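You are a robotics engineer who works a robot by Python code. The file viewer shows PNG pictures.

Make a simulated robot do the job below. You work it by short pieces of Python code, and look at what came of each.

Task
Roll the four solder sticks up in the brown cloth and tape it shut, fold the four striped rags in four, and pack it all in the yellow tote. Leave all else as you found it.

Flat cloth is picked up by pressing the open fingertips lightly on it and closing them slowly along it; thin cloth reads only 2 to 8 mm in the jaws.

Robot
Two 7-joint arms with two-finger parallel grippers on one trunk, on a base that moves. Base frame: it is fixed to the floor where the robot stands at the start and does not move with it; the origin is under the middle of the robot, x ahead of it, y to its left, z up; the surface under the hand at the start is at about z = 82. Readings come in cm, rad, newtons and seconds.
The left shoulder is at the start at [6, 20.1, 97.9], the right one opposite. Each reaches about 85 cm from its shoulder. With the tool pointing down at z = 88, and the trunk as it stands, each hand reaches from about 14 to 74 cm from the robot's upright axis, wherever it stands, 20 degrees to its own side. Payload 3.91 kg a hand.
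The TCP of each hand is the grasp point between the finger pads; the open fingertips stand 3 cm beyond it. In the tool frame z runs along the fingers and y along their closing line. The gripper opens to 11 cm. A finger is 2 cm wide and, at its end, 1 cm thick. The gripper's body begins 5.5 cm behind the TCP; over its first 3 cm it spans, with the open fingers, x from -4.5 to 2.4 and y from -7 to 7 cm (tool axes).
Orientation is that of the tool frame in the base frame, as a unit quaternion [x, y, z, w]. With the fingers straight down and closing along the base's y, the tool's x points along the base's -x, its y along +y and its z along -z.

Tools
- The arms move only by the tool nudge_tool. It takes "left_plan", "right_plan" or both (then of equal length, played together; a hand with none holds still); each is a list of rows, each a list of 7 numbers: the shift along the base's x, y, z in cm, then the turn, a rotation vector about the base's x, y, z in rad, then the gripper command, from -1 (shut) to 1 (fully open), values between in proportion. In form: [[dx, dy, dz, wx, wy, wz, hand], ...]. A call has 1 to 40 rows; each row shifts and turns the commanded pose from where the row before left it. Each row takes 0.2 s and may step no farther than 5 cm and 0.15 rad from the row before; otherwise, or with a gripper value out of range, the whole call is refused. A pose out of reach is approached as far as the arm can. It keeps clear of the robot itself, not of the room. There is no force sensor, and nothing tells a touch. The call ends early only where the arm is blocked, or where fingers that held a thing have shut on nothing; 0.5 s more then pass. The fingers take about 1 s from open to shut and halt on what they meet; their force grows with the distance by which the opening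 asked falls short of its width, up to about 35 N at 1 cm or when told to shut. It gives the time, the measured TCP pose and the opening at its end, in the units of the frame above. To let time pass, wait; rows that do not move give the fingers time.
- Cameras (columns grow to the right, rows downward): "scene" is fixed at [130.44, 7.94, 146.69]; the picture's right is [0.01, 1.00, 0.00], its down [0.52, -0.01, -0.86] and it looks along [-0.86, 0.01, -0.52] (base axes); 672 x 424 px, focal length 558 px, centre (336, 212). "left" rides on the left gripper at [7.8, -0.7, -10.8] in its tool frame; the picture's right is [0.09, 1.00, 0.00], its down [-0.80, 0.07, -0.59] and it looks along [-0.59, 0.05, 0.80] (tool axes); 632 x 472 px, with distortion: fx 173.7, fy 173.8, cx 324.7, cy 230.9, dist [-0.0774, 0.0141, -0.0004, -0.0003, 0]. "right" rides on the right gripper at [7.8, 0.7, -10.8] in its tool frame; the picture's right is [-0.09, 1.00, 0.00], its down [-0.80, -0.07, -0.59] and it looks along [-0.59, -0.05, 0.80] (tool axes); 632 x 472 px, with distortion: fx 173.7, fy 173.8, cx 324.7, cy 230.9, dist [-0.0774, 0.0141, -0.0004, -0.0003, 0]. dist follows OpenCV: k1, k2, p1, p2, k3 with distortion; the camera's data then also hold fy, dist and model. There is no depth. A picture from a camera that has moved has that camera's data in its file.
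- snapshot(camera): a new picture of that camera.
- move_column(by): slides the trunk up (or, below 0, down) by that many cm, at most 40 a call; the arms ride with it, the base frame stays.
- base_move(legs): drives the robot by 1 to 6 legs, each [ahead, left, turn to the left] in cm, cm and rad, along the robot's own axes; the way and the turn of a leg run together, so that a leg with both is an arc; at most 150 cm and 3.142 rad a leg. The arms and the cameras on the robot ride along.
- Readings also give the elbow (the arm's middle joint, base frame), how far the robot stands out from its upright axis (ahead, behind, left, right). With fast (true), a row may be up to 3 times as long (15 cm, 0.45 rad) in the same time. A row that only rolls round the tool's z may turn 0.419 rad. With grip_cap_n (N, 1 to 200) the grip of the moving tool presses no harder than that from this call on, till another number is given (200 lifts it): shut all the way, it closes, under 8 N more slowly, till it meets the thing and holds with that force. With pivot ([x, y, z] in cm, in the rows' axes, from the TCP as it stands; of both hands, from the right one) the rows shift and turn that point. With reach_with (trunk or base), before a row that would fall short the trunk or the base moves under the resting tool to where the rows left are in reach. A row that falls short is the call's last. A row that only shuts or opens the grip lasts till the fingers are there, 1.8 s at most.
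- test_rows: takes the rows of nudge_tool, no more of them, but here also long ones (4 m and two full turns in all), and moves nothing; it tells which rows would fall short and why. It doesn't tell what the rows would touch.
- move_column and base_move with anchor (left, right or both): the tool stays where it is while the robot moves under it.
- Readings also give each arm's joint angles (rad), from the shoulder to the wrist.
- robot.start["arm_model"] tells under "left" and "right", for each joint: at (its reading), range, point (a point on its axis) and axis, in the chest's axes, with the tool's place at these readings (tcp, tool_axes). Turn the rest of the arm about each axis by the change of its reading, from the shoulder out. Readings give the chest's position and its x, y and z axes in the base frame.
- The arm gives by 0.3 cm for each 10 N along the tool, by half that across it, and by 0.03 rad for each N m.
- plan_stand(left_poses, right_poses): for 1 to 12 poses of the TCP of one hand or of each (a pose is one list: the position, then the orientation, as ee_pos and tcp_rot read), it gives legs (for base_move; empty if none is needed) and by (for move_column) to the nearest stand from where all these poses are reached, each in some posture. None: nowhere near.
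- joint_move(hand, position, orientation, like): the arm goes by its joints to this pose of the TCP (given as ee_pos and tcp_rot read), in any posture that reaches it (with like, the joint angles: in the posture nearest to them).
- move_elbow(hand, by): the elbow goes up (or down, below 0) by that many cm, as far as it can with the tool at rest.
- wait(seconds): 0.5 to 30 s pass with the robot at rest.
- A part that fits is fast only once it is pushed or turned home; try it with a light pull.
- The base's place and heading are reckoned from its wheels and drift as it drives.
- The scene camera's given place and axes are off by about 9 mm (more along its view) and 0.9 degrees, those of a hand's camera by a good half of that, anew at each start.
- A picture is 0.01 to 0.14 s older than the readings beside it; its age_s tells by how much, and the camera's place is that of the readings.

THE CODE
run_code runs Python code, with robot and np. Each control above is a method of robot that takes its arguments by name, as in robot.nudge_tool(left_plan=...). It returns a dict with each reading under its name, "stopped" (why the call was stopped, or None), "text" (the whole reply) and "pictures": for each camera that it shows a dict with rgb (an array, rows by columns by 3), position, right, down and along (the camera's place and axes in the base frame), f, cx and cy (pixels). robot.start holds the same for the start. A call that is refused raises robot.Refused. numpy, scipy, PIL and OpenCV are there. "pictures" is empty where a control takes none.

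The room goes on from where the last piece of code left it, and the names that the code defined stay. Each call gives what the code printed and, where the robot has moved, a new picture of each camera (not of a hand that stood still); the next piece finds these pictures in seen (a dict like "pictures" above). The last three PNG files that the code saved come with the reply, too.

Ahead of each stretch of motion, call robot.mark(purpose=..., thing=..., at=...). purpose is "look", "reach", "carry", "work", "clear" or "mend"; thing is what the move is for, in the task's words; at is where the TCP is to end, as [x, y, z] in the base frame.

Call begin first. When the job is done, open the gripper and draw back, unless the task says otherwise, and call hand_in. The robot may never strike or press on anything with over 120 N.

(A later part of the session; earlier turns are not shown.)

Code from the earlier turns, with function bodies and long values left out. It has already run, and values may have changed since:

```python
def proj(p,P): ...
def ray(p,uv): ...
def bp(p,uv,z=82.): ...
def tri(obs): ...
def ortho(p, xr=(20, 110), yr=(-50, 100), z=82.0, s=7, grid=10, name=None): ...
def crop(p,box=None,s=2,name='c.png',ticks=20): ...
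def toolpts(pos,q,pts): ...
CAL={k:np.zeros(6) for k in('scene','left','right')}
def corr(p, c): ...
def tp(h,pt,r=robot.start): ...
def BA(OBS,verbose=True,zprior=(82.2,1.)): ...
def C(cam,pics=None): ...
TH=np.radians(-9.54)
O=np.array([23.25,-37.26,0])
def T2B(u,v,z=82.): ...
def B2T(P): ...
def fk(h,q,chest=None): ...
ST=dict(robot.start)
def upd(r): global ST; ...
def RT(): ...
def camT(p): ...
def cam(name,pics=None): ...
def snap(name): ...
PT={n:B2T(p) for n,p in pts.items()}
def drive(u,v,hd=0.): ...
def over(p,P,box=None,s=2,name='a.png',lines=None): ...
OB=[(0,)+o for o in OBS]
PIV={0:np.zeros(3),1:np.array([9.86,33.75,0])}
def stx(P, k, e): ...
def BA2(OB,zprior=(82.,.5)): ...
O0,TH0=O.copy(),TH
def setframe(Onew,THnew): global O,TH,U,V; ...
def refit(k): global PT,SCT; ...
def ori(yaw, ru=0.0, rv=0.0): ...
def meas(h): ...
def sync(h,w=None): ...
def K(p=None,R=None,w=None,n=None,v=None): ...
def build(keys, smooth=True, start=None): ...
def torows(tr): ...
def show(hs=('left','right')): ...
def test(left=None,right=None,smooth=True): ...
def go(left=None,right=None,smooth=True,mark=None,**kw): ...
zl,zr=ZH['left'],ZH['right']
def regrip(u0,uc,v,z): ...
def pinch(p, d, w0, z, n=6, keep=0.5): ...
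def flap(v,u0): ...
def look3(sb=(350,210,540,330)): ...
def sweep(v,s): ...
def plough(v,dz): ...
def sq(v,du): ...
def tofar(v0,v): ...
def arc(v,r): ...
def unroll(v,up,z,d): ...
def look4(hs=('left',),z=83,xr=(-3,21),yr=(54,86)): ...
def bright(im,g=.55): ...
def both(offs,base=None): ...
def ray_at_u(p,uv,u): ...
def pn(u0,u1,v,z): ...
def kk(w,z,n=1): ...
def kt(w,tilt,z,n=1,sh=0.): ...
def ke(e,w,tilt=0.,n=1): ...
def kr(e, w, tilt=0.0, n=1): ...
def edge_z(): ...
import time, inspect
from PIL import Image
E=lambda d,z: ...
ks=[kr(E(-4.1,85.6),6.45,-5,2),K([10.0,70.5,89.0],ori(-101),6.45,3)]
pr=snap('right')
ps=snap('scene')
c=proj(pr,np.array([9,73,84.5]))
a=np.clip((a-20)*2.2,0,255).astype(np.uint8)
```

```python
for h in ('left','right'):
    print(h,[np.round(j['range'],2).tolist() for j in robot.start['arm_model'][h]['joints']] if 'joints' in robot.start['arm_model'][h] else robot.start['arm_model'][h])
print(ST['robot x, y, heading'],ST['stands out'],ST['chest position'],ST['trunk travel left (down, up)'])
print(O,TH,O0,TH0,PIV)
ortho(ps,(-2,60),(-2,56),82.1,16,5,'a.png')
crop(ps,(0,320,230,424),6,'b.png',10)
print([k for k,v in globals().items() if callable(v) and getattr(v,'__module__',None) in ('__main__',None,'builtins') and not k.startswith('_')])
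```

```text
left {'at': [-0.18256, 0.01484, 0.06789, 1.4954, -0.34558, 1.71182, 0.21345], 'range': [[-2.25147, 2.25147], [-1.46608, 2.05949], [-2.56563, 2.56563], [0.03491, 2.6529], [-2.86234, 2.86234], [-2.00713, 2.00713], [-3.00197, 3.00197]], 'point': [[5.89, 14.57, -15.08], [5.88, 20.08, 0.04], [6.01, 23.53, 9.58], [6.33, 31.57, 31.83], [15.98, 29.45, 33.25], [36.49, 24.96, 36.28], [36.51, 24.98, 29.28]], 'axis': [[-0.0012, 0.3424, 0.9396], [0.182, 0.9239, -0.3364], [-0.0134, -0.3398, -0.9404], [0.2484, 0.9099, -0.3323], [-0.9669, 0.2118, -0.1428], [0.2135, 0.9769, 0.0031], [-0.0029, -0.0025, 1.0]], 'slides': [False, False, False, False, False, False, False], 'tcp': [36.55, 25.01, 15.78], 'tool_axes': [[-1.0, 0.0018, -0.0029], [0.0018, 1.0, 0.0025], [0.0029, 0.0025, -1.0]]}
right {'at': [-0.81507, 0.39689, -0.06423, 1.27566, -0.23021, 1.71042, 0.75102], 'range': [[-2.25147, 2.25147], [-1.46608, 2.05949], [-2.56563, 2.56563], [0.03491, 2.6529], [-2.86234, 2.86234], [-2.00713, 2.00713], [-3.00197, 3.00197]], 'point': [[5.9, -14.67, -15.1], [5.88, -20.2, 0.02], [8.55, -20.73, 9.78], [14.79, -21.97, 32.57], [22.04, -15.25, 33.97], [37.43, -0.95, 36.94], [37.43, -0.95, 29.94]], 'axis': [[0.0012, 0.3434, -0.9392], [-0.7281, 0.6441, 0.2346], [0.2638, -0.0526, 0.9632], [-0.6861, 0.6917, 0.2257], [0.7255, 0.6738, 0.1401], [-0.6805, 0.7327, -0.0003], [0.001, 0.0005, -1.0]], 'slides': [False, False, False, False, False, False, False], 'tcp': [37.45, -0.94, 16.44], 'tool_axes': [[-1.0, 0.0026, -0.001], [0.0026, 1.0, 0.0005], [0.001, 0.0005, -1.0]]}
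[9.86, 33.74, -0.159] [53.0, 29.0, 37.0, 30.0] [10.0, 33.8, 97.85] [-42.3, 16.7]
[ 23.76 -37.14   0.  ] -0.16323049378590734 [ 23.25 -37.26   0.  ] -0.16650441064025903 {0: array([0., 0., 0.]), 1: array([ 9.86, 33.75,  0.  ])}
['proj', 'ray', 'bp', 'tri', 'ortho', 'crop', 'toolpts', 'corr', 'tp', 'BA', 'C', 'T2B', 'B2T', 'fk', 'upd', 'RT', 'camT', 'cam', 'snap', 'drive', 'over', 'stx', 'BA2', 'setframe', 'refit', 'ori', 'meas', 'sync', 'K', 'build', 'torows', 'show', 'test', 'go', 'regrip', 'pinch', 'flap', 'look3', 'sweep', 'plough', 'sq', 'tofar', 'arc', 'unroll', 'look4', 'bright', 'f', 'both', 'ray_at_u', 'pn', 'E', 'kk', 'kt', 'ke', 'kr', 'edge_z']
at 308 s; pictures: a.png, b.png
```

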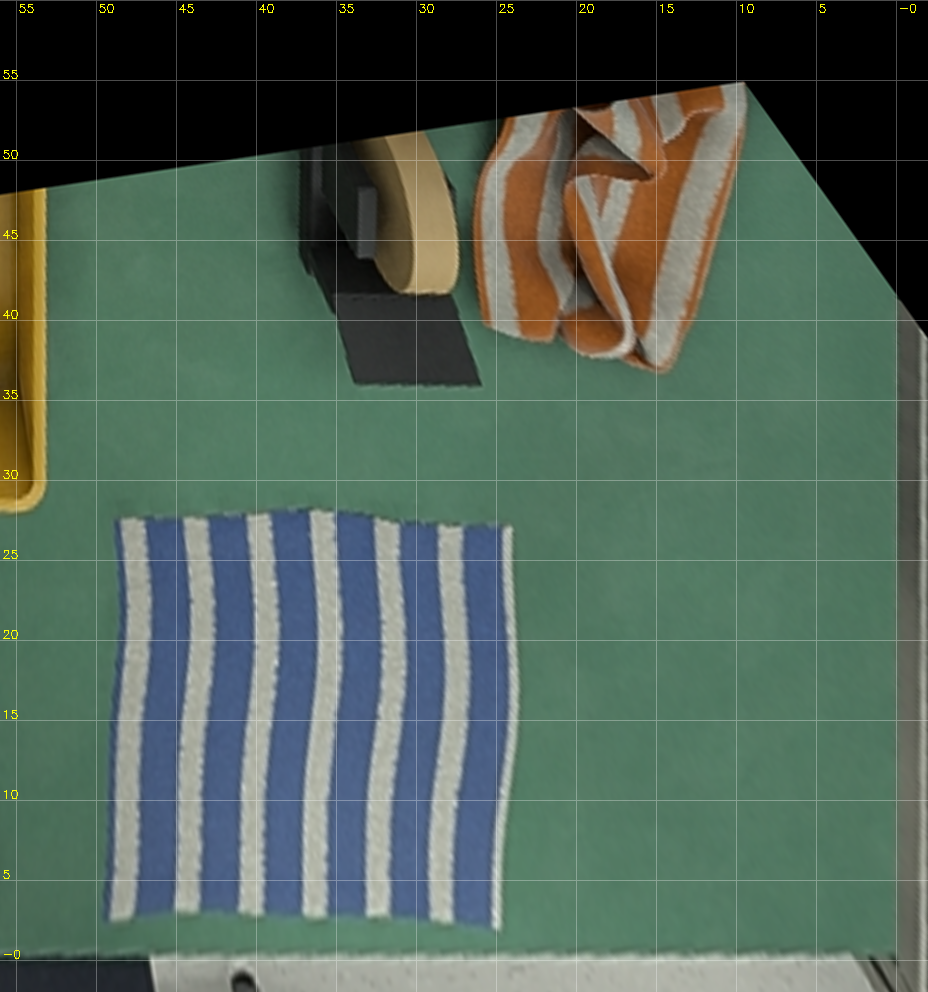

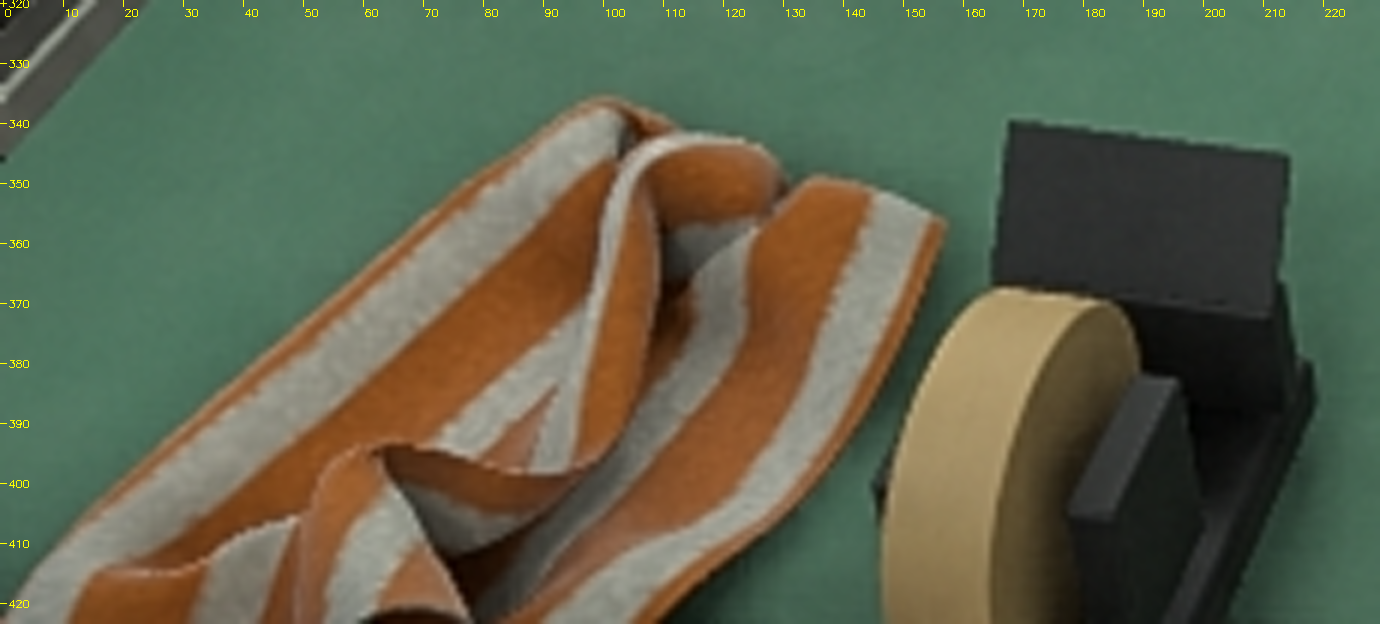

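```python
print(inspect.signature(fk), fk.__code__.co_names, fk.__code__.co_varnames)
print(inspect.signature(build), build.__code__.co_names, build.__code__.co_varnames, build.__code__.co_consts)
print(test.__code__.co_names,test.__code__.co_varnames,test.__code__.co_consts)
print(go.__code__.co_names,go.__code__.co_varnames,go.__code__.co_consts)
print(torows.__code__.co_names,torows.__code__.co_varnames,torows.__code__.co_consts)
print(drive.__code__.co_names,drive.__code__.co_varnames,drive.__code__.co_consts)
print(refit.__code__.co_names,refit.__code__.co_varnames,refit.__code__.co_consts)
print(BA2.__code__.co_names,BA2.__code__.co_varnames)
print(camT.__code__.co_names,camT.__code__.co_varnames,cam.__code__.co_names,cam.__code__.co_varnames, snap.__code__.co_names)
print(ST['chest axes'], B2T(np.array([9.86,33.74,0])))
print(len(OB), [ (o[0],o[1],o[3],o[4],o[5]) for o in OB[-12:]])
print(CAL)
print(PT)
try: print(fk('right',ST['right_joint angles']))
except Exception as e: print('E',e)
print(ST['right_ee_pos'],ST['right_elbow'])
```

```text
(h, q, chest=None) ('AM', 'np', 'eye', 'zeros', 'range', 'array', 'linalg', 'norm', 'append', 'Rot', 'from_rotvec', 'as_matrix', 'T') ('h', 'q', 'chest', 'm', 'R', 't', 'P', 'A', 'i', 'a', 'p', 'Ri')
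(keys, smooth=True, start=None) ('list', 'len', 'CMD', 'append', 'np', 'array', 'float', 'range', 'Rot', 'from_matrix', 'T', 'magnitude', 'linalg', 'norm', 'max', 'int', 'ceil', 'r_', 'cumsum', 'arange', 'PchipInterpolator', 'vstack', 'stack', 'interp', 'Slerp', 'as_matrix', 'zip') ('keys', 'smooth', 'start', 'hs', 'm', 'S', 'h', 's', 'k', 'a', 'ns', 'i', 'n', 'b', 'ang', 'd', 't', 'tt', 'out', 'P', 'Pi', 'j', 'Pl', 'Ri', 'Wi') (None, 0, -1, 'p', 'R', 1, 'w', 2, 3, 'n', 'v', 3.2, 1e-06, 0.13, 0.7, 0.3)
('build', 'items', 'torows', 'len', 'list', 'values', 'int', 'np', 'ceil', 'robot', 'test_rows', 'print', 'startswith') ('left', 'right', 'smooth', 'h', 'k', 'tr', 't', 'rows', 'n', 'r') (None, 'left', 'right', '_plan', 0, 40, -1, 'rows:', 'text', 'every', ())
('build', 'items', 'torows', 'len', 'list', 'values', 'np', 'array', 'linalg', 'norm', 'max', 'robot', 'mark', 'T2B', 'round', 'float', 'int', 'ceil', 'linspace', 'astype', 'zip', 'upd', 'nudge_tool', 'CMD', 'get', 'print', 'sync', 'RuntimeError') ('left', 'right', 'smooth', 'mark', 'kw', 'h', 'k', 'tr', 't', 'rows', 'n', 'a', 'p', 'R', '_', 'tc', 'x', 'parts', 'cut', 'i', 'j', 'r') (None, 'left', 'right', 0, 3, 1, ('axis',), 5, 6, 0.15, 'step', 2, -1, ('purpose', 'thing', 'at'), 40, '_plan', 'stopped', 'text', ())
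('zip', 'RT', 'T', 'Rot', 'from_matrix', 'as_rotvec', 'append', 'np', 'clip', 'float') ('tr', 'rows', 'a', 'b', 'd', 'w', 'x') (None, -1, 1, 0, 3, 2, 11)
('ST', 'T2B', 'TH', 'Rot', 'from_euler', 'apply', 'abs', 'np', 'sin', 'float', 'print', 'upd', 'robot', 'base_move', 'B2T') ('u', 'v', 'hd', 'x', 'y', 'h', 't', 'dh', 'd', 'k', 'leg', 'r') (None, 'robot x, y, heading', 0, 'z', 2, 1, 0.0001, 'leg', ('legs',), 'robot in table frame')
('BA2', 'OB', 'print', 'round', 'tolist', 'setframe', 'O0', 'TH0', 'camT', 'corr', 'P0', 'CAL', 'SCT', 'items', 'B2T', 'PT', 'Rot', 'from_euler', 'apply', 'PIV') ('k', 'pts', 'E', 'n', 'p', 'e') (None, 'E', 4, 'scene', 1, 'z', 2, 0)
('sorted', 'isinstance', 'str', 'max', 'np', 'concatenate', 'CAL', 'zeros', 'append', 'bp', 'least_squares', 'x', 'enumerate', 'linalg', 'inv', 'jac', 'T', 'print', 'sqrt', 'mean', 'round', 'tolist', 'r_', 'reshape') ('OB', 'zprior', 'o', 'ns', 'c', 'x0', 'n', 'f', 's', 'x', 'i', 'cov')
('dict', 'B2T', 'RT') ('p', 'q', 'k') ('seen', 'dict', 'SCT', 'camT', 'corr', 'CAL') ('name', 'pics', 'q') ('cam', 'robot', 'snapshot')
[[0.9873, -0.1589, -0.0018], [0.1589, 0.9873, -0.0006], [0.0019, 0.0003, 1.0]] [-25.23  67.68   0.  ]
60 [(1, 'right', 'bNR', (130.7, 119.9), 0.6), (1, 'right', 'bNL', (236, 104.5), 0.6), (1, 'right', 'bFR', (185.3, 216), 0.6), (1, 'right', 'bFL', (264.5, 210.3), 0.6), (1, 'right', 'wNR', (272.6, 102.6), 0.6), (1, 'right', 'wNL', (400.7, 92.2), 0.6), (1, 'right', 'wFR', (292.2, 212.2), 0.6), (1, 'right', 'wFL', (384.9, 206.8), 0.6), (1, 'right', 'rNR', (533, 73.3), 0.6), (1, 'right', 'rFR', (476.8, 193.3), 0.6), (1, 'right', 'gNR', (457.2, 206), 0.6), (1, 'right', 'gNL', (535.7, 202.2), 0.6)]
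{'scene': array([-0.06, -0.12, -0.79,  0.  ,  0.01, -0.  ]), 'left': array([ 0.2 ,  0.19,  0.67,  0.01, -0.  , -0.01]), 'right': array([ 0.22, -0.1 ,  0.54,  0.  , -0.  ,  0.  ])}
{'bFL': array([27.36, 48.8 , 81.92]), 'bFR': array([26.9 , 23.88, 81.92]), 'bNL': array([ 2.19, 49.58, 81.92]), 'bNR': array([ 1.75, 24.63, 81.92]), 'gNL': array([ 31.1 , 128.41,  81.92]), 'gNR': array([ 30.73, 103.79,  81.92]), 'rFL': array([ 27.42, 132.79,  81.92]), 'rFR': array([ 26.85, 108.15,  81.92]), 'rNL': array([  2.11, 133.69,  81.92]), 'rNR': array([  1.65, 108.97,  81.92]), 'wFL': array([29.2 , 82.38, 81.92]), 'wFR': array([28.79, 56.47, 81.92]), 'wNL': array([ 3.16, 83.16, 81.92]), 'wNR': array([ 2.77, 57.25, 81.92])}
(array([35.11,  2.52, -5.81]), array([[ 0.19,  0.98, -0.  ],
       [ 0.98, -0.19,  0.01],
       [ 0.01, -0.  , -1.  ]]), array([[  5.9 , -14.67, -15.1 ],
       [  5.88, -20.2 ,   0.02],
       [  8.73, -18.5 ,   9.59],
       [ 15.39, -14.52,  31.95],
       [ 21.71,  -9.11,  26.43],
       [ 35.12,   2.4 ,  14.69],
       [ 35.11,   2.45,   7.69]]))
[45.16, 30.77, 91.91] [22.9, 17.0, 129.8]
at 308 s; pictures: none, as the robot has not moved
```

```python
from scipy.optimize import least_squares
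from scipy.spatial.transform import Rotation as Rot
QR=np.array(robot.start['arm_model']['left']['range'])
def ikT(h,p,R,stand,q0,zc=97.85,wreg=0.6):
    # p fingertip centre in T; stand=(u,v) square to table
    c=np.array([stand[0]+0.14,stand[1],zc]); tc=p-3*R[:,2]-c
    def f(q):
        t,Rq,P=fk(h,q)
        return np.r_[(t-tc)*3,Rot.from_matrix(Rq@R.T).as_rotvec()*100,wreg*(q-q0)]
    s=least_squares(f,np.clip(q0,QR[:,0]+.03,QR[:,1]-.03),bounds=(QR[:,0]+.02,QR[:,1]-.02),max_nfev=60)
    t,Rq,P=fk(h,s.x)
    return s.x,np.linalg.norm(t-tc),Rot.from_matrix(Rq@R.T).magnitude(),np.vstack([P+c,p])
def segd(a,b,c,d):
    s=np.linspace(0,1,12)[:,None]
    A=a+(b-a)*s;B=c+(d-c)*s
    return np.linalg.norm(A[:,None]-B[None],axis=2).min()
def armgap(PL,PR):
    sg=[(1,3),(3,5),(5,6)]
    return min(segd(PL[a],PL[b],PR[c],PR[d]) for a,b in sg for c,d in sg)
QL0=np.array([-0.3,0.4,0.1,1.6,-0.3,1.3,0.]);QR0=np.array([-0.5,0.45,-0.1,1.6,0.1,1.3,0.])
def study(LP,RP,stand,ql=None,qr=None,zc=97.85):
    ql=QL0.copy() if ql is None else np.array(ql); qr=QR0.copy() if qr is None else np.array(qr)
    for (pl_,Rl),(pr_,Rr) in zip(LP,RP):
        ql,el,al,PL=ikT('left',np.array(pl_,float),Rl,stand,ql,zc); qr,er,ar,PR=ikT('right',np.array(pr_,float),Rr,stand,qr,zc)
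        print('L',ql.round(2),'e%.1f'%el,PL[3].round(0),'| R',qr.round(2),'e%.1f'%er,PR[3].round(0),'gap %.0f'%armgap(PL,PR))
for near in ('right','left'):
  for yl,yr in ((-90,-90),(90,90)):
    print(near,yl,yr)
    ul,ur=(25.5,3.5) if near=='right' else (3.5,25.5)
    a0,a1=(50,-42) if yl<0 else (42,-50)
    LP=[([ul,v,z],ori(yl,ru)) for v,z,ru in ((26,82.7,a0),(37,93,0),(48,83.5,a1))]
    RP=[([ur,v,z],ori(yr,ru)) for v,z,ru in ((26,82.7,a0),(37,93,0),(48,83.5,a1))]
    ql=QL0.copy();ql[6]=-1.2*np.sign(-yl) ; qr=QR0.copy(); qr[6]=2*np.sign(-yr)
    study(LP,RP,(-25,37),ql,qr)
```

```text
right -90 -90
L [-0.92  1.73 -0.86  0.3  -0.03  1.99 -0.95] e1.4 [  1.  30. 102.] | R [ 0.23  0.36 -0.14  2.38  0.8   0.79  0.52] e0.0 [ -7.   3. 127.] gap 13
L [-0.95  0.89 -0.8   1.28  0.27  1.29 -1.33] e0.0 [ -4.  44. 125.] | R [-0.98  0.34 -0.16  1.99 -0.2   1.09  2.51] e0.0 [-13.  15. 131.] gap 8
L [-0.26  0.77 -0.56  1.61  0.87  1.12 -2.25] e0.0 [  4.  60. 123.] | R [-1.22  1.23 -0.2   1.28 -0.26  1.63  2.76] e0.0 [ -8.  41. 119.] gap 7
right 90 90
L [-0.84  1.68 -0.42  0.24 -0.36  1.99  2.26] e0.1 [  4.  32. 103.] | R [-0.02  0.3  -0.29  2.4   0.74  0.7  -2.46] e0.0 [ -9.   6. 128.] gap 14
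L [-0.69  0.78 -0.31  1.28 -0.1   1.27  2.06] e0.0 [ -1.  51. 126.] | R [-1.14  0.35 -0.35  1.99 -0.14  1.08 -0.7 ] e0.0 [-14.  16. 131.] gap 12
L [0.19 0.73 0.02 1.6  0.61 1.01 1.01] e0.0 [  3.  70. 120.] | R [-1.31  1.35 -0.34  1.18 -0.19  1.75 -0.47] e0.0 [-10.  44. 116.] gap 9
left -90 -90
L [-1.15  1.33 -0.06  1.18 -0.39  1.78 -0.31] e0.0 [ -6.  32. 116.] | R [0.26 0.75 0.11 1.6  0.54 0.97 1.05] e0.0 [  3.   3. 119.] gap 11
L [-0.92  0.33 -0.09  1.99 -0.23  1.09 -0.61] e0.0 [-12.  60. 131.] | R [-0.69  0.78 -0.3   1.27 -0.11  1.27  2.07] e0.0 [ -1.  23. 126.] gap 12
L [ 0.04  0.26 -0.2   2.4   0.68  0.71 -2.39] e0.0 [-10.  69. 128.] | R [-0.87  1.69 -0.68  0.25 -0.11  1.99  2.22] e0.2 [  3.  42. 103.] gap 13
left 90 90
L [-1.23  1.24 -0.2   1.29 -0.26  1.61  2.76] e0.0 [ -8.  33. 119.] | R [ 0.02  0.71 -0.14  1.61  0.59  0.96 -2.08] e0.0 [  3.   8. 122.] gap 10
L [-1.06  0.34 -0.26  1.99 -0.17  1.08  2.48] e0.0 [-13.  59. 131.] | R [-0.81  0.82 -0.53  1.27  0.06  1.27 -1.18] e0.0 [ -2.  26. 126.] gap 10
L [ 0.02  0.35 -0.36  2.38  0.85  0.86  0.49] e0.0 [ -8.  68. 128.] | R [-0.93  1.72 -0.89  0.32 -0.01  1.99 -0.96] e1.6 [  1.  44. 102.] gap 13
at 308 s; pictures: none, as the robot has not moved
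```

```python
AMd=robot.start['arm_model']
def mkfk(h):
    m=AMd[h]; A=np.array(m['axis'],float); A/=np.linalg.norm(A,axis=1)[:,None]; Pn=np.array(m['point'],float); q0=np.array(m['at']); tcp=np.array(m['tcp'],float); Ta=np.array(m['tool_axes'],float).T
    Ks=[np.array([[0,-a[2],a[1]],[a[2],0,-a[0]],[-a[1],a[0],0]]) for a in A]; K2=[k@k for k in Ks]; I=np.eye(3)
    def f(q):
        R=I;t=np.zeros(3);P=np.empty((7,3));Ax=np.empty((7,3))
        for i in range(7):
            P[i]=R@Pn[i]+t;Ax[i]=R@A[i]
            d=q[i]-q0[i];Ri=I+np.sin(d)*Ks[i]+(1-np.cos(d))*K2[i]
            t=t+R@(Pn[i]-Ri@Pn[i]);R=R@Ri
        return R@tcp+t,R@Ta,P,Ax
    return f
FK={h:mkfk(h) for h in AMd if h in('left','right')}
def ik2(pl_,Rl,pr_,Rr,stand,ql,qr,zc=97.85,gap=15):
    Rz=Rot.from_euler('z',stand[2],degrees=True).as_matrix(); c=np.array([stand[0],stand[1],zc])
    T={'left':(Rz.T@(np.array(pl_,float)-3*Rl[:,2]-c),Rz.T@Rl),'right':(Rz.T@(np.array(pr_,float)-3*Rr[:,2]-c),Rz.T@Rr)}
    x0=np.r_[ql,qr]; s_=np.linspace(0,1,6)[:,None]
    def pts(P): return np.vstack([P[a]+(P[b]-P[a])*s_ for a,b in((0,1),(1,3),(3,5),(5,6))])
    def parts(x):
        out=[];PP=[]
        for i,h in enumerate(('left','right')):
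            t,R,P,_=FK[h](x[7*i:7*i+7]);M=R@T[h][1].T
            out+=[(t-T[h][0])*3,50*np.array([M[2,1]-M[1,2],M[0,2]-M[2,0],M[1,0]-M[0,1]]),[30*(3-np.trace(M))]];PP.append(P)
        D=np.linalg.norm(pts(PP[0])[:,None]-pts(PP[1])[None],axis=2)
        return np.concatenate(out),D,PP
    def f(x):
        e,D,PP=parts(x)
        return np.r_[e,np.clip(gap-D.min(1),0,None)*.7,0.8*(x-x0)]
    lo=np.r_[QR[:,0],QR[:,0]]+.08;hi=np.r_[QR[:,1],QR[:,1]]-.08
    s=least_squares(f,np.clip(x0,lo+.01,hi-.01),bounds=(lo,hi),max_nfev=30)
    e,D,PP=parts(s.x)
    return s.x[:7],s.x[7:],max(np.linalg.norm(e[:7]),np.linalg.norm(e[7:]))/3,D.min(),[P@Rz.T+c for P in PP]
def study2(LP,RP,stand,q7=(0,0),zc=97.85,verbose=False):
    ql=QL0.copy();qr=QR0.copy();ql[6],qr[6]=q7;E_=0;G=99;vmin=999;vmax=-999
    for (a,Ra),(b,Rb) in zip(LP,RP):
        ql,qr,e,g,PP=ik2(a,Ra,b,Rb,stand,ql,qr,zc);E_=max(E_,e);G=min(G,g)
        vmin=min(vmin,PP[1][:,1].min());vmax=max(vmax,PP[0][:,1].max())
        if verbose: print('L',ql.round(2),PP[0][3].round(0),'R',qr.round(2),PP[1][3].round(0),'e %.1f gap %.1f'%(e,g))
    return E_,G,vmin,vmax
t0=time.time()
for name,(yl,yr,a0,a1,q7) in {'par':(-90,90,42,-45,(-1.2,-1.2)),'perp':(0,0,0,-35,(0.3,0.6))}.items():
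  for st in [(-25,37,0),(-25,30,0),(-27,37,-15),(-29,37,-30),(-29,45,-30),(-29,30,-30)]:
    seq=((26,82.7,a0),(31.5,88,a0/2),(37,93,0),(42.5,88,a1/2),(48,83.5,a1))
    LP=[([25,v,z],ori(yl,ru)) for v,z,ru in seq];RP=[([4,v,z],ori(yr,ru)) for v,z,ru in seq]
    print(name,st,np.round(study2(LP,RP,st,q7),1),round(time.time()-t0))
```

```text
par (-25, 37, 0) [ 0.4 14.   4.7 76.9] 0
par (-25, 30, 0) [ 0.2 13.1 -2.7 72.9] 1
par (-27, 37, -15) [ 0.2 12.8  1.  76.8] 1
par (-29, 37, -30) [ 0.7 12.3  0.5 78.5] 2
par (-29, 45, -30) [ 0.3 12.7  6.5 80.3] 2
par (-29, 30, -30) [ 3.7  8.9 -4.1 74.3] 3
perp (-25, 37, 0) [ 0.1 14.2 12.1 78.7] 3
perp (-25, 30, 0) [ 0.1 13.9  9.8 74.7] 3
perp (-27, 37, -15) [ 0.2 13.4 13.8 76. ] 4
perp (-29, 37, -30) [ 0.2 12.8 15.1 80.6] 4
perp (-29, 45, -30) [ 0.2 12.7 18.6 79.1] 4
perp (-29, 30, -30) [ 1.2 11.   9.6 71.7] 5
at 308 s; pictures: none, as the robot has not moved
```

```python
def tipc(Cp,ru=0.,rv=0.):
    # fingertip centre from the place of tip edge A (the -v edge) for a hand closing along u, leaning by ru
    th=np.radians(ru); return np.array(Cp,float)+np.array([0,np.cos(th),np.sin(th)])
def tt(L,R):
    tr=build({'left':L,'right':R},False)
    return tr
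dv=31
for a0,a1 in ((42,-42),(35,-42),(0,-35)):
  for near in ('right','left'):
    ul,ur=(24.5,4.5) if near=='right' else (4.5,24.5)
    def mk(u,yaw,pre):
        return pre+[K([u,26+dv,82.8],ori(yaw,a0),2.6),K([u,37+dv,93],ori(yaw,0),0),K([u,48+dv,83.5],ori(yaw,a1),0)]
    L=mk(ul,-90,[K([ul,50+dv,92],ori(-90),2.6,1,30),K([ul,40+dv,90],ori(-90),2.6,1,30)])
    R=mk(ur,90,[K([ur,26+dv,92],ori(0),2.6,1,30),K([ur,26+dv,90],ori(90),2.6,1,30)])
    print(a0,a1,near); test(L,R,False)
```

```text
42 -42 right
45 rows: every row is in reach
42 -42 left
45 rows: every row is in reach
35 -42 right
45 rows: every row is in reach
35 -42 left
45 rows: every row is in reach
0 -35 right
43 rows: every row is in reach
0 -35 left
43 rows: every row is in reach
at 308 s; pictures: scene
```

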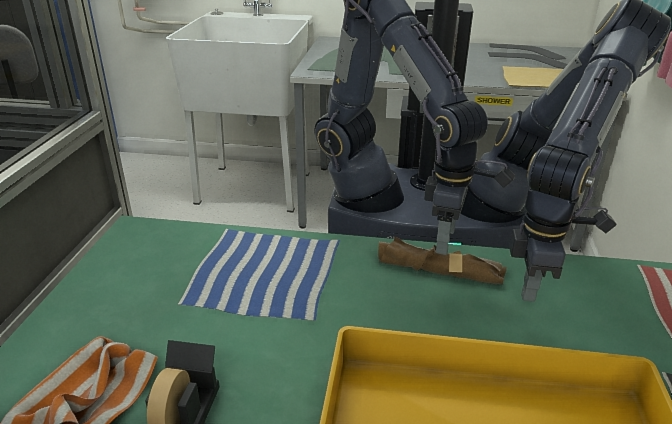

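```python
robot.mark(purpose='reach',thing='blue striped rag',at=[float(x) for x in T2B(10,39,92).round(1)])
drive(-25.0,36.5,0)
sync('left');sync('right');show()
pr=snap('right');pl=snap('left');ps=snap('scene')
for nm,p_ in (('right',pr),('left',pl)):
    print(nm,{k:proj(p_,PT[k]).round(1).tolist() for k in PT if k[0]=='b'})
Image.fromarray(pr['rgb']).resize((1264,944),Image.LANCZOS).save('a.png')
Image.fromarray(pl['rgb']).resize((1264,944),Image.LANCZOS).save('b.png')
```

```text
leg [0.16499402953104989, -31.181047308114103, -0.004230493785907341]
robot in table frame [-25.24  36.66   0.  ] 0.007230493785907344
left tip [22.04 53.12 86.95] err [0. 0. 0.] rot err [0. 0. 0.] w 0.0 elbow [ -2.  66. 126.] q [-0.05  0.53  0.2   1.69 -0.51  1.07 -1.07]
right tip [10.24 39.47 88.86] err [0. 0. 0.] rot err [0. 0. 0.] w 6.41 elbow [ -9.  22. 130.] q [-1.04  0.6  -0.41  1.82 -0.05  0.98  2.47]
right {'bFL': [493.2, 22.4], 'bFR': [449.3, 246.2], 'bNL': [218.4, 110.7], 'bNR': [300.6, 272.2]}
left {'bFL': [362.0, 222.1], 'bFR': [333.8, 319.2], 'bNL': [161.9, 200.9], 'bNR': [215.0, 308.7]}
at 310 s; pictures: scene, right, left, a.png, b.png
```

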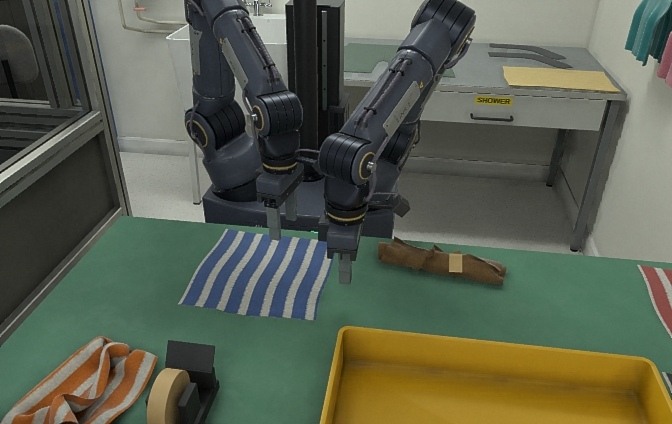

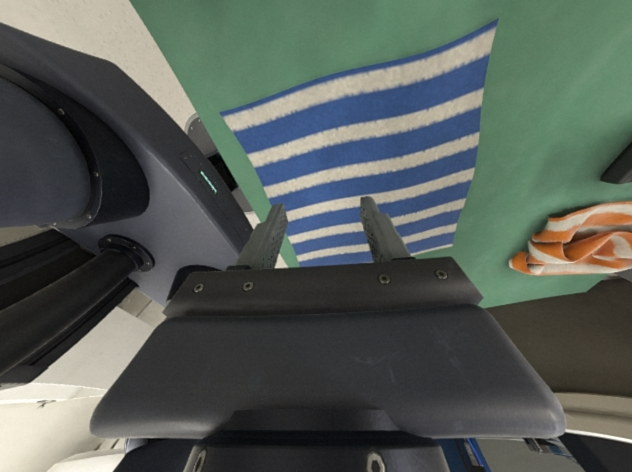

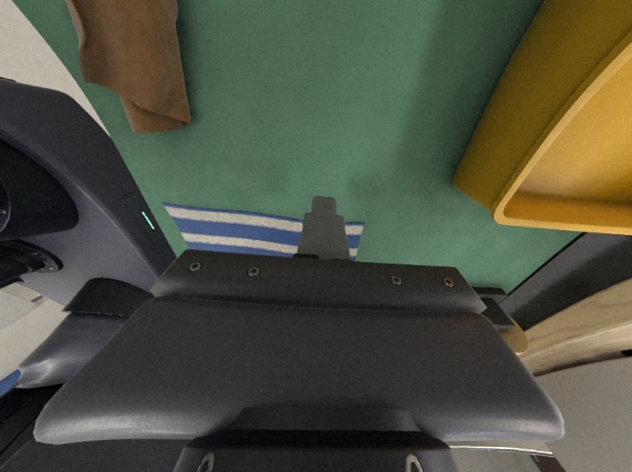

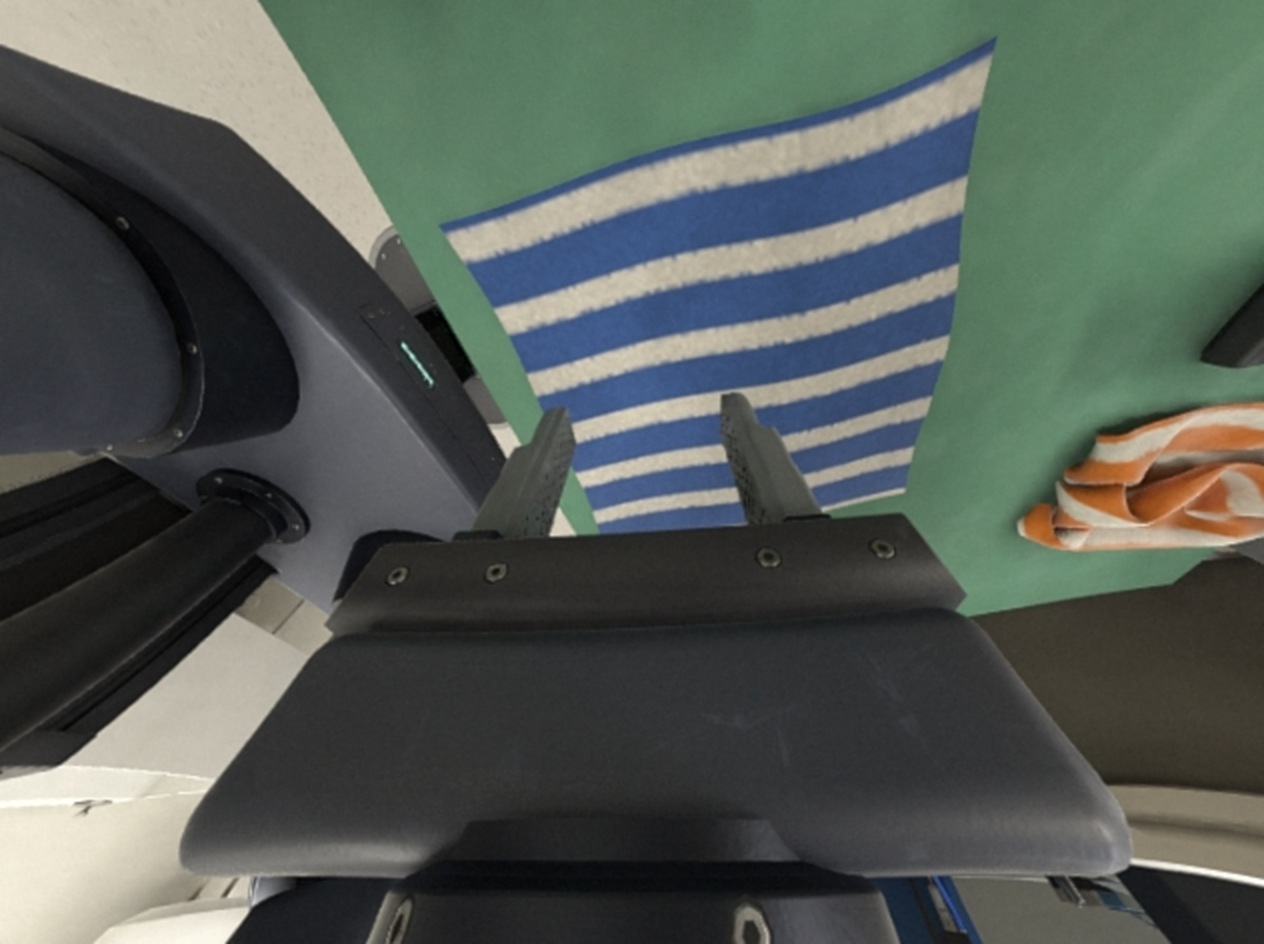

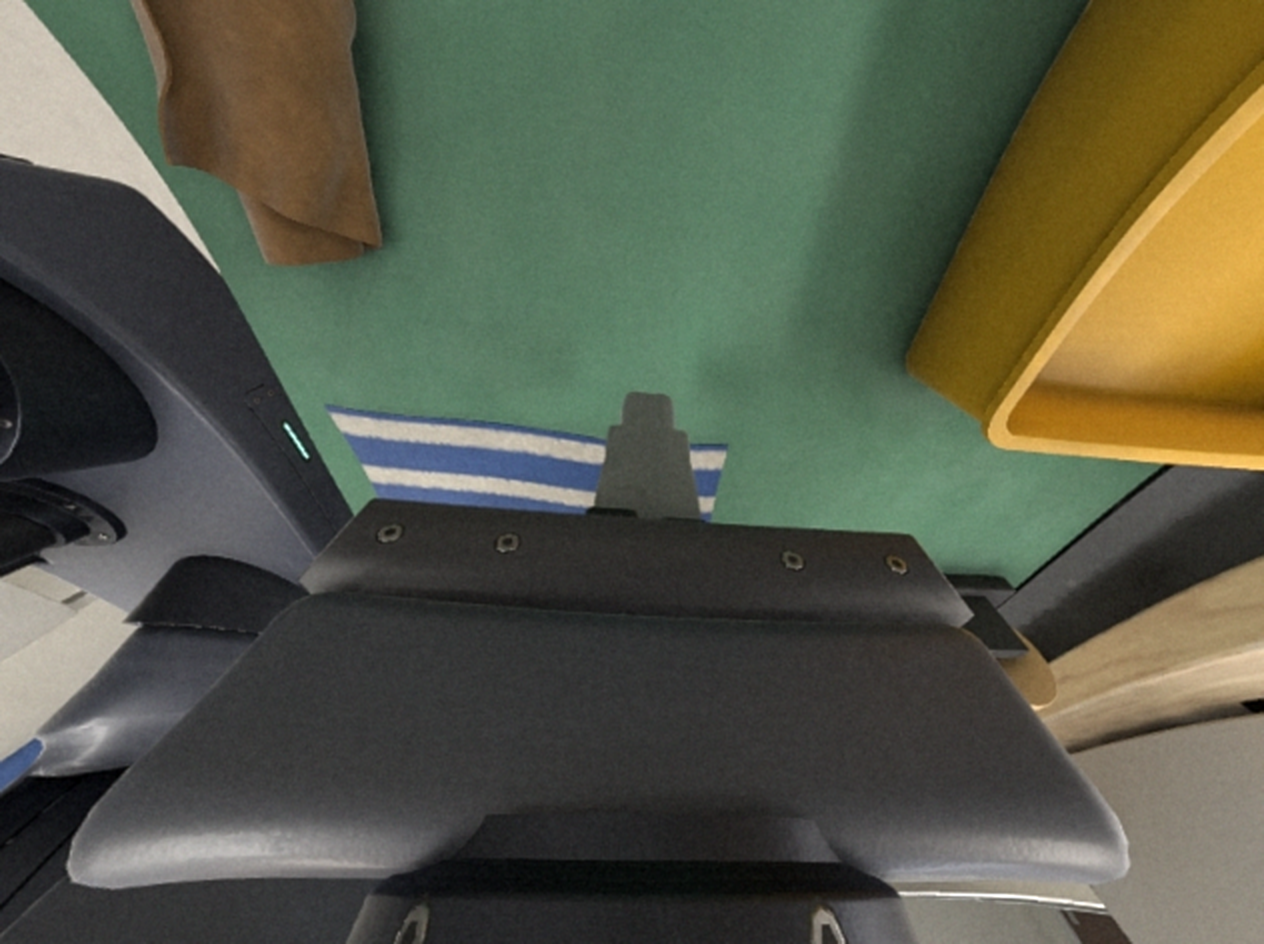

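```python
def reloc(obs):
    # obs: list of (cam in present T frame, true point, uv)
    c=B2T(np.array([*ST['robot x, y, heading'][:2],0.]))
    def tf(x,P): # true -> present frame
        return Rot.from_euler('z',x[2]).apply(np.array(P,float)-c)+c+np.array([x[0],x[1],0])
    f=lambda x: np.concatenate([proj(p_,tf(x,P))-np.array(uv) for p_,P,uv in obs]+[[x[2]*100]])
    s=least_squares(f,np.zeros(3)); print('drift',s.x.round(4),'res',s.fun.round(1))
    o=tf(s.x,[0,0,0]); On=T2B(*o); On[2]=0
    setframe(On,TH+s.x[2]); sync('left'); sync('right')
    print('robot',B2T(np.array([*ST['robot x, y, heading'][:2],0.])))
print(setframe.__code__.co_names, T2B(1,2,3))
reloc([(pr,PT['bNL'],(220.0,112.7)),(pr,PT['bFL'],(498.3,18.3)),(pr,PT['bFR'],(453,245.8)),(pl,PT['bNL'],(163,202.3)),(pl,PT['bFL'],(364,222))])
pr=snap('right');pl=snap('left');ps=snap('scene')
for nm,p_ in (('right',pr),('left',pl),('scene',ps)):
    print(nm,{k:proj(p_,PT[k]).round(1).tolist() for k in PT if k[0]=='b'})
ortho(pr,(-2,32),(20,54),82.0,28,2,'a.png')
crop(pr,(490,170,632,310),8,'b.png',10)
```

```text
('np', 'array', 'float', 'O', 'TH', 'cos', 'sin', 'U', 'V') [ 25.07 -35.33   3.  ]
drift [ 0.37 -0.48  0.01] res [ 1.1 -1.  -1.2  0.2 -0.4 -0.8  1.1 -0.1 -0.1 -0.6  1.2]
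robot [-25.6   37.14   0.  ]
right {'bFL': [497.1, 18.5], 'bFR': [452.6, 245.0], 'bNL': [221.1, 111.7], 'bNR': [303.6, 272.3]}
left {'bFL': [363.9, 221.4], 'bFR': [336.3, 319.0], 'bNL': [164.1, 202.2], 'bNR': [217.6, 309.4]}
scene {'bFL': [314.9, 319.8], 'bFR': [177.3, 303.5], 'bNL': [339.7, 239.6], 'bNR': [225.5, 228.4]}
at 310 s; pictures: a.png, b.png
```

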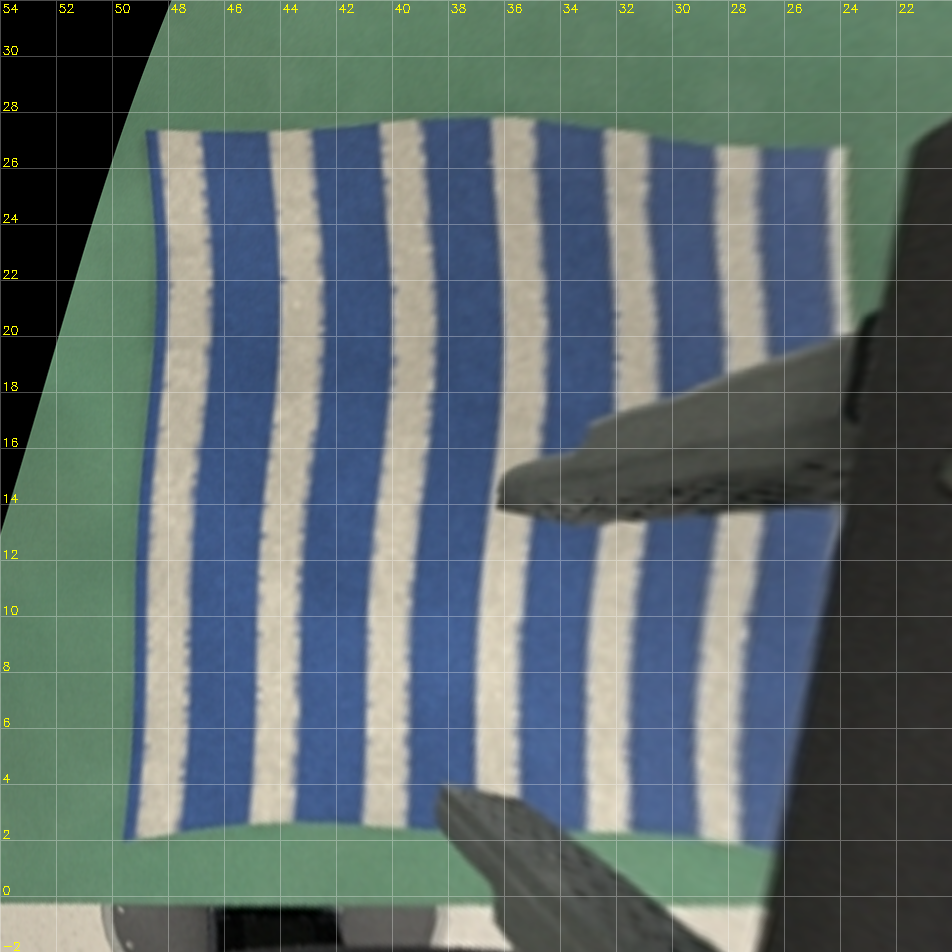

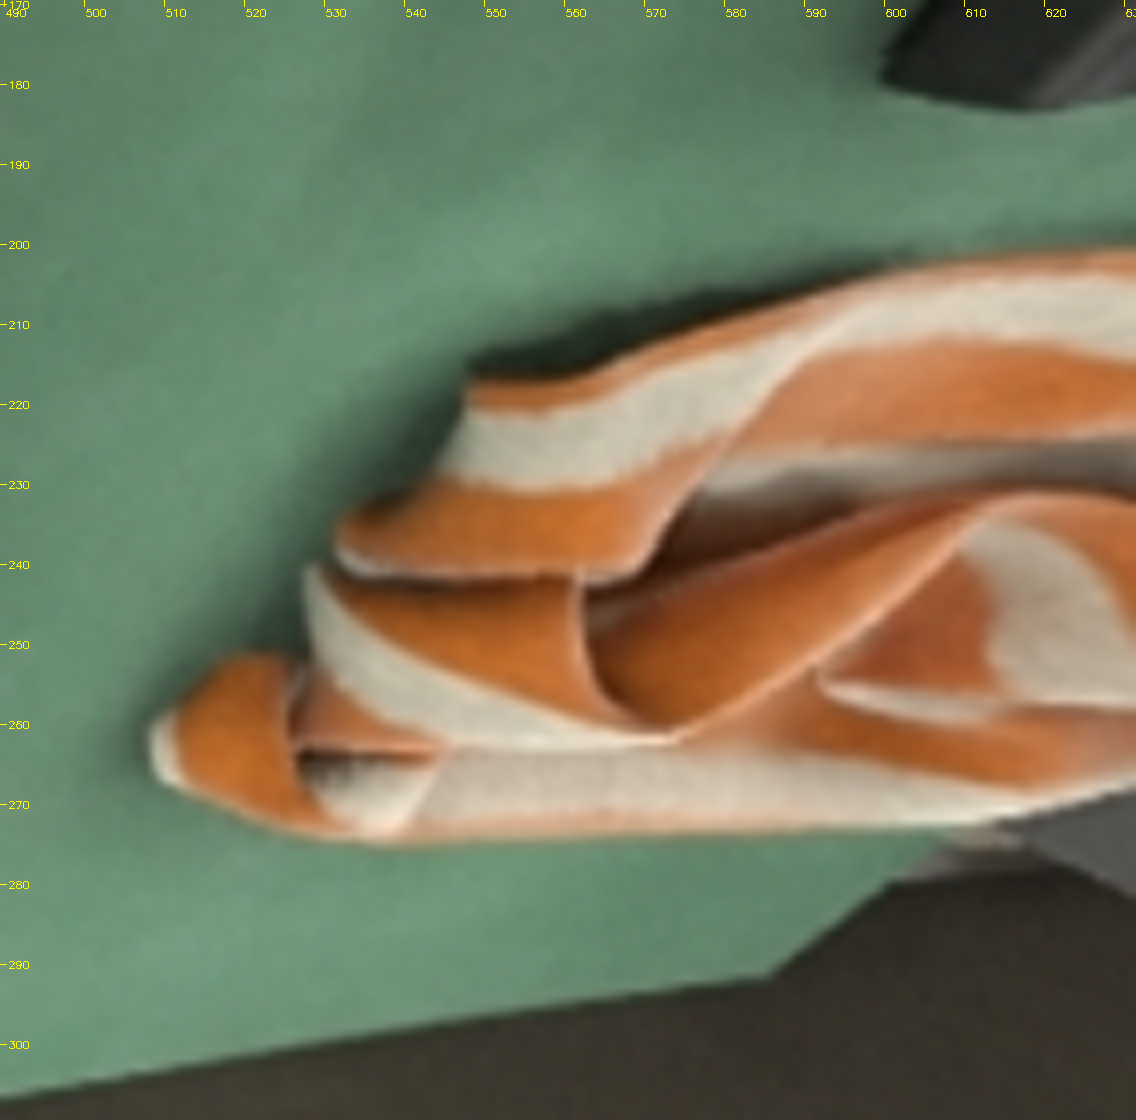

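```python
A0=42
cl=np.array([24.2+1.15,24.65,zl]); cr=np.array([4.45-1.15,25.35,zr])
L=[K([24,42,91],ori(-90,10),2.3,3,8),K([25,32,89],ori(-90,30),2.3,3,8),K(tipc(cl+[0,0,1.2],A0),ori(-90,A0),2.3,3,8)]
R=[K([6,33,91],ori(-35,5),4.5,3,8),K([4,28,89],ori(35,25),2.8,3,8),K(tipc(cr+[0,0,1.2],A0),ori(90,A0),2.3,3,8)]
tr=build({'left':L,'right':R},True); print({h:len(t) for h,t in tr.items()})
print(test(L,R))
```

```text
{'left': 28, 'right': 28}
27 rows: left hand would fall short: row 27 (row 27: joint 6 at its end (1 is at the shoulder); short by 0.6 cm and 0.017 rad; no clear posture reaches the last pose from here; it does with the base 10.0 cm ahead and 0.0 to the left and the trunk moved by 15.0; with reach_with the robot looks for a place from which the rows are in reach)
False
at 310 s; pictures: scene
```

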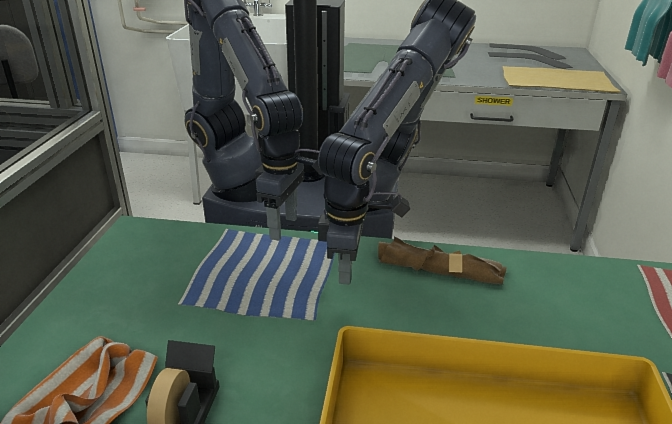

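```python
def fold_v(near,A0,A1,cn,cf,tn,tf_,apex=10.5):
    out={}
    for h in('left','right'):
        c,t=(cn,tn) if h==near else (cf,tf_)
        yaw=-90 if h=='left' else 90
        z0=zl if h=='left' else zr
        c=np.array([c[0],c[1],z0]);t=np.array([t[0],t[1],z0+0.6+2*np.sin(np.radians(-A1))])
        m=(c+t)/2;m[2]=z0+apex
        out[h]=[K(tipc(c,A0),ori(yaw,A0),0),K(tipc(m,(A0+A1)/2),ori(yaw,(A0+A1)/2),0),K(tipc(t,A1),ori(yaw,A1),0)]
    return out
for near,A0,A1 in (('left',45,-42),('left',45,-38),('right',36,-45),('right',38,-45)):
    F=fold_v(near,A0,A1,(4.45,25.35),(24.2,24.65),(4.9,48.0),(24.65,47.3))
    if near=='left': L=[K([10,45,92],ori(-90,10),0,1,30)]+F['left']; R=[K([20,30,92],ori(0),0,1,30)]+F['right']
    else: L=[K([24,42,91],ori(-90,10),0,1,30)]+F['left']; R=[K([5,30,92],ori(0),0,1,30)]+F['right']
    print(near,A0,A1); test(L,R,False)
```

```text
left 45 -42
40 rows: every row is in reach
left 45 -38
40 rows: every row is in reach
right 36 -45
39 rows: every row is in reach
right 38 -45
39 rows: every row is in reach
at 310 s; pictures: scene
```

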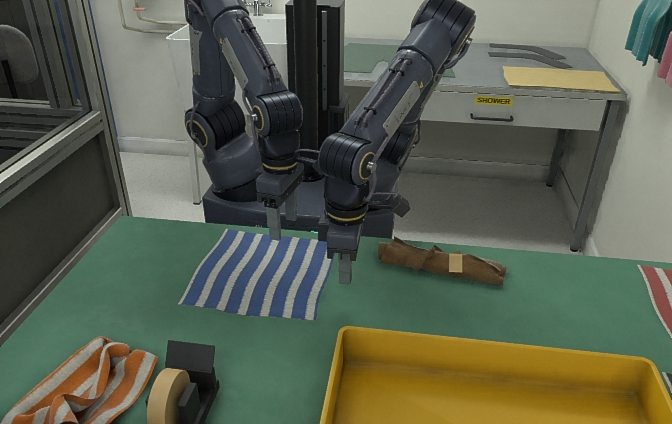

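```python
AL,AR=35,40
L=[K([24,42,91],ori(-90,8),2.3,3,8),K([25,32,89],ori(-90,24),2.3,3,8),K(tipc(cl+[0,0,1.2],AL),ori(-90,AL),2.3,3,8)]
R=[K([6,33,91],ori(-35,5),4.5,3,8),K([4,28,89],ori(35,25),2.8,3,8),K(tipc(cr+[0,0,1.2],AR),ori(90,AR),2.3,3,8)]
if test(L,R):
    go(L,R,mark=('reach','blue striped rag'))
    show()
    pr=snap('right');pl=snap('left');ps=snap('scene')
    crop(pr,(250,140,400,270),7,'a.png',10);crop(pl,(250,140,400,270),7,'b.png',10)
```

```text
27 rows: every row is in reach
left tip [25.31 25.36 83.82] err [-0.04 -0.11  0.03] rot err [ 0.29 -0.17 -0.13] w 2.38 elbow [  5.  35. 107.] q [-0.77  1.54  0.05  0.42 -0.72  1.91 -0.76]
right tip [ 3.3  26.02 83.84] err [ 0.   -0.1   0.04] rot err [-0.04  0.26 -0.1 ] w 2.47 elbow [-12.   5. 129.] q [ 0.04  0.23 -0.14  2.4   0.62  0.68 -2.27]
at 317 s; pictures: scene, right, left, a.png, b.png
```

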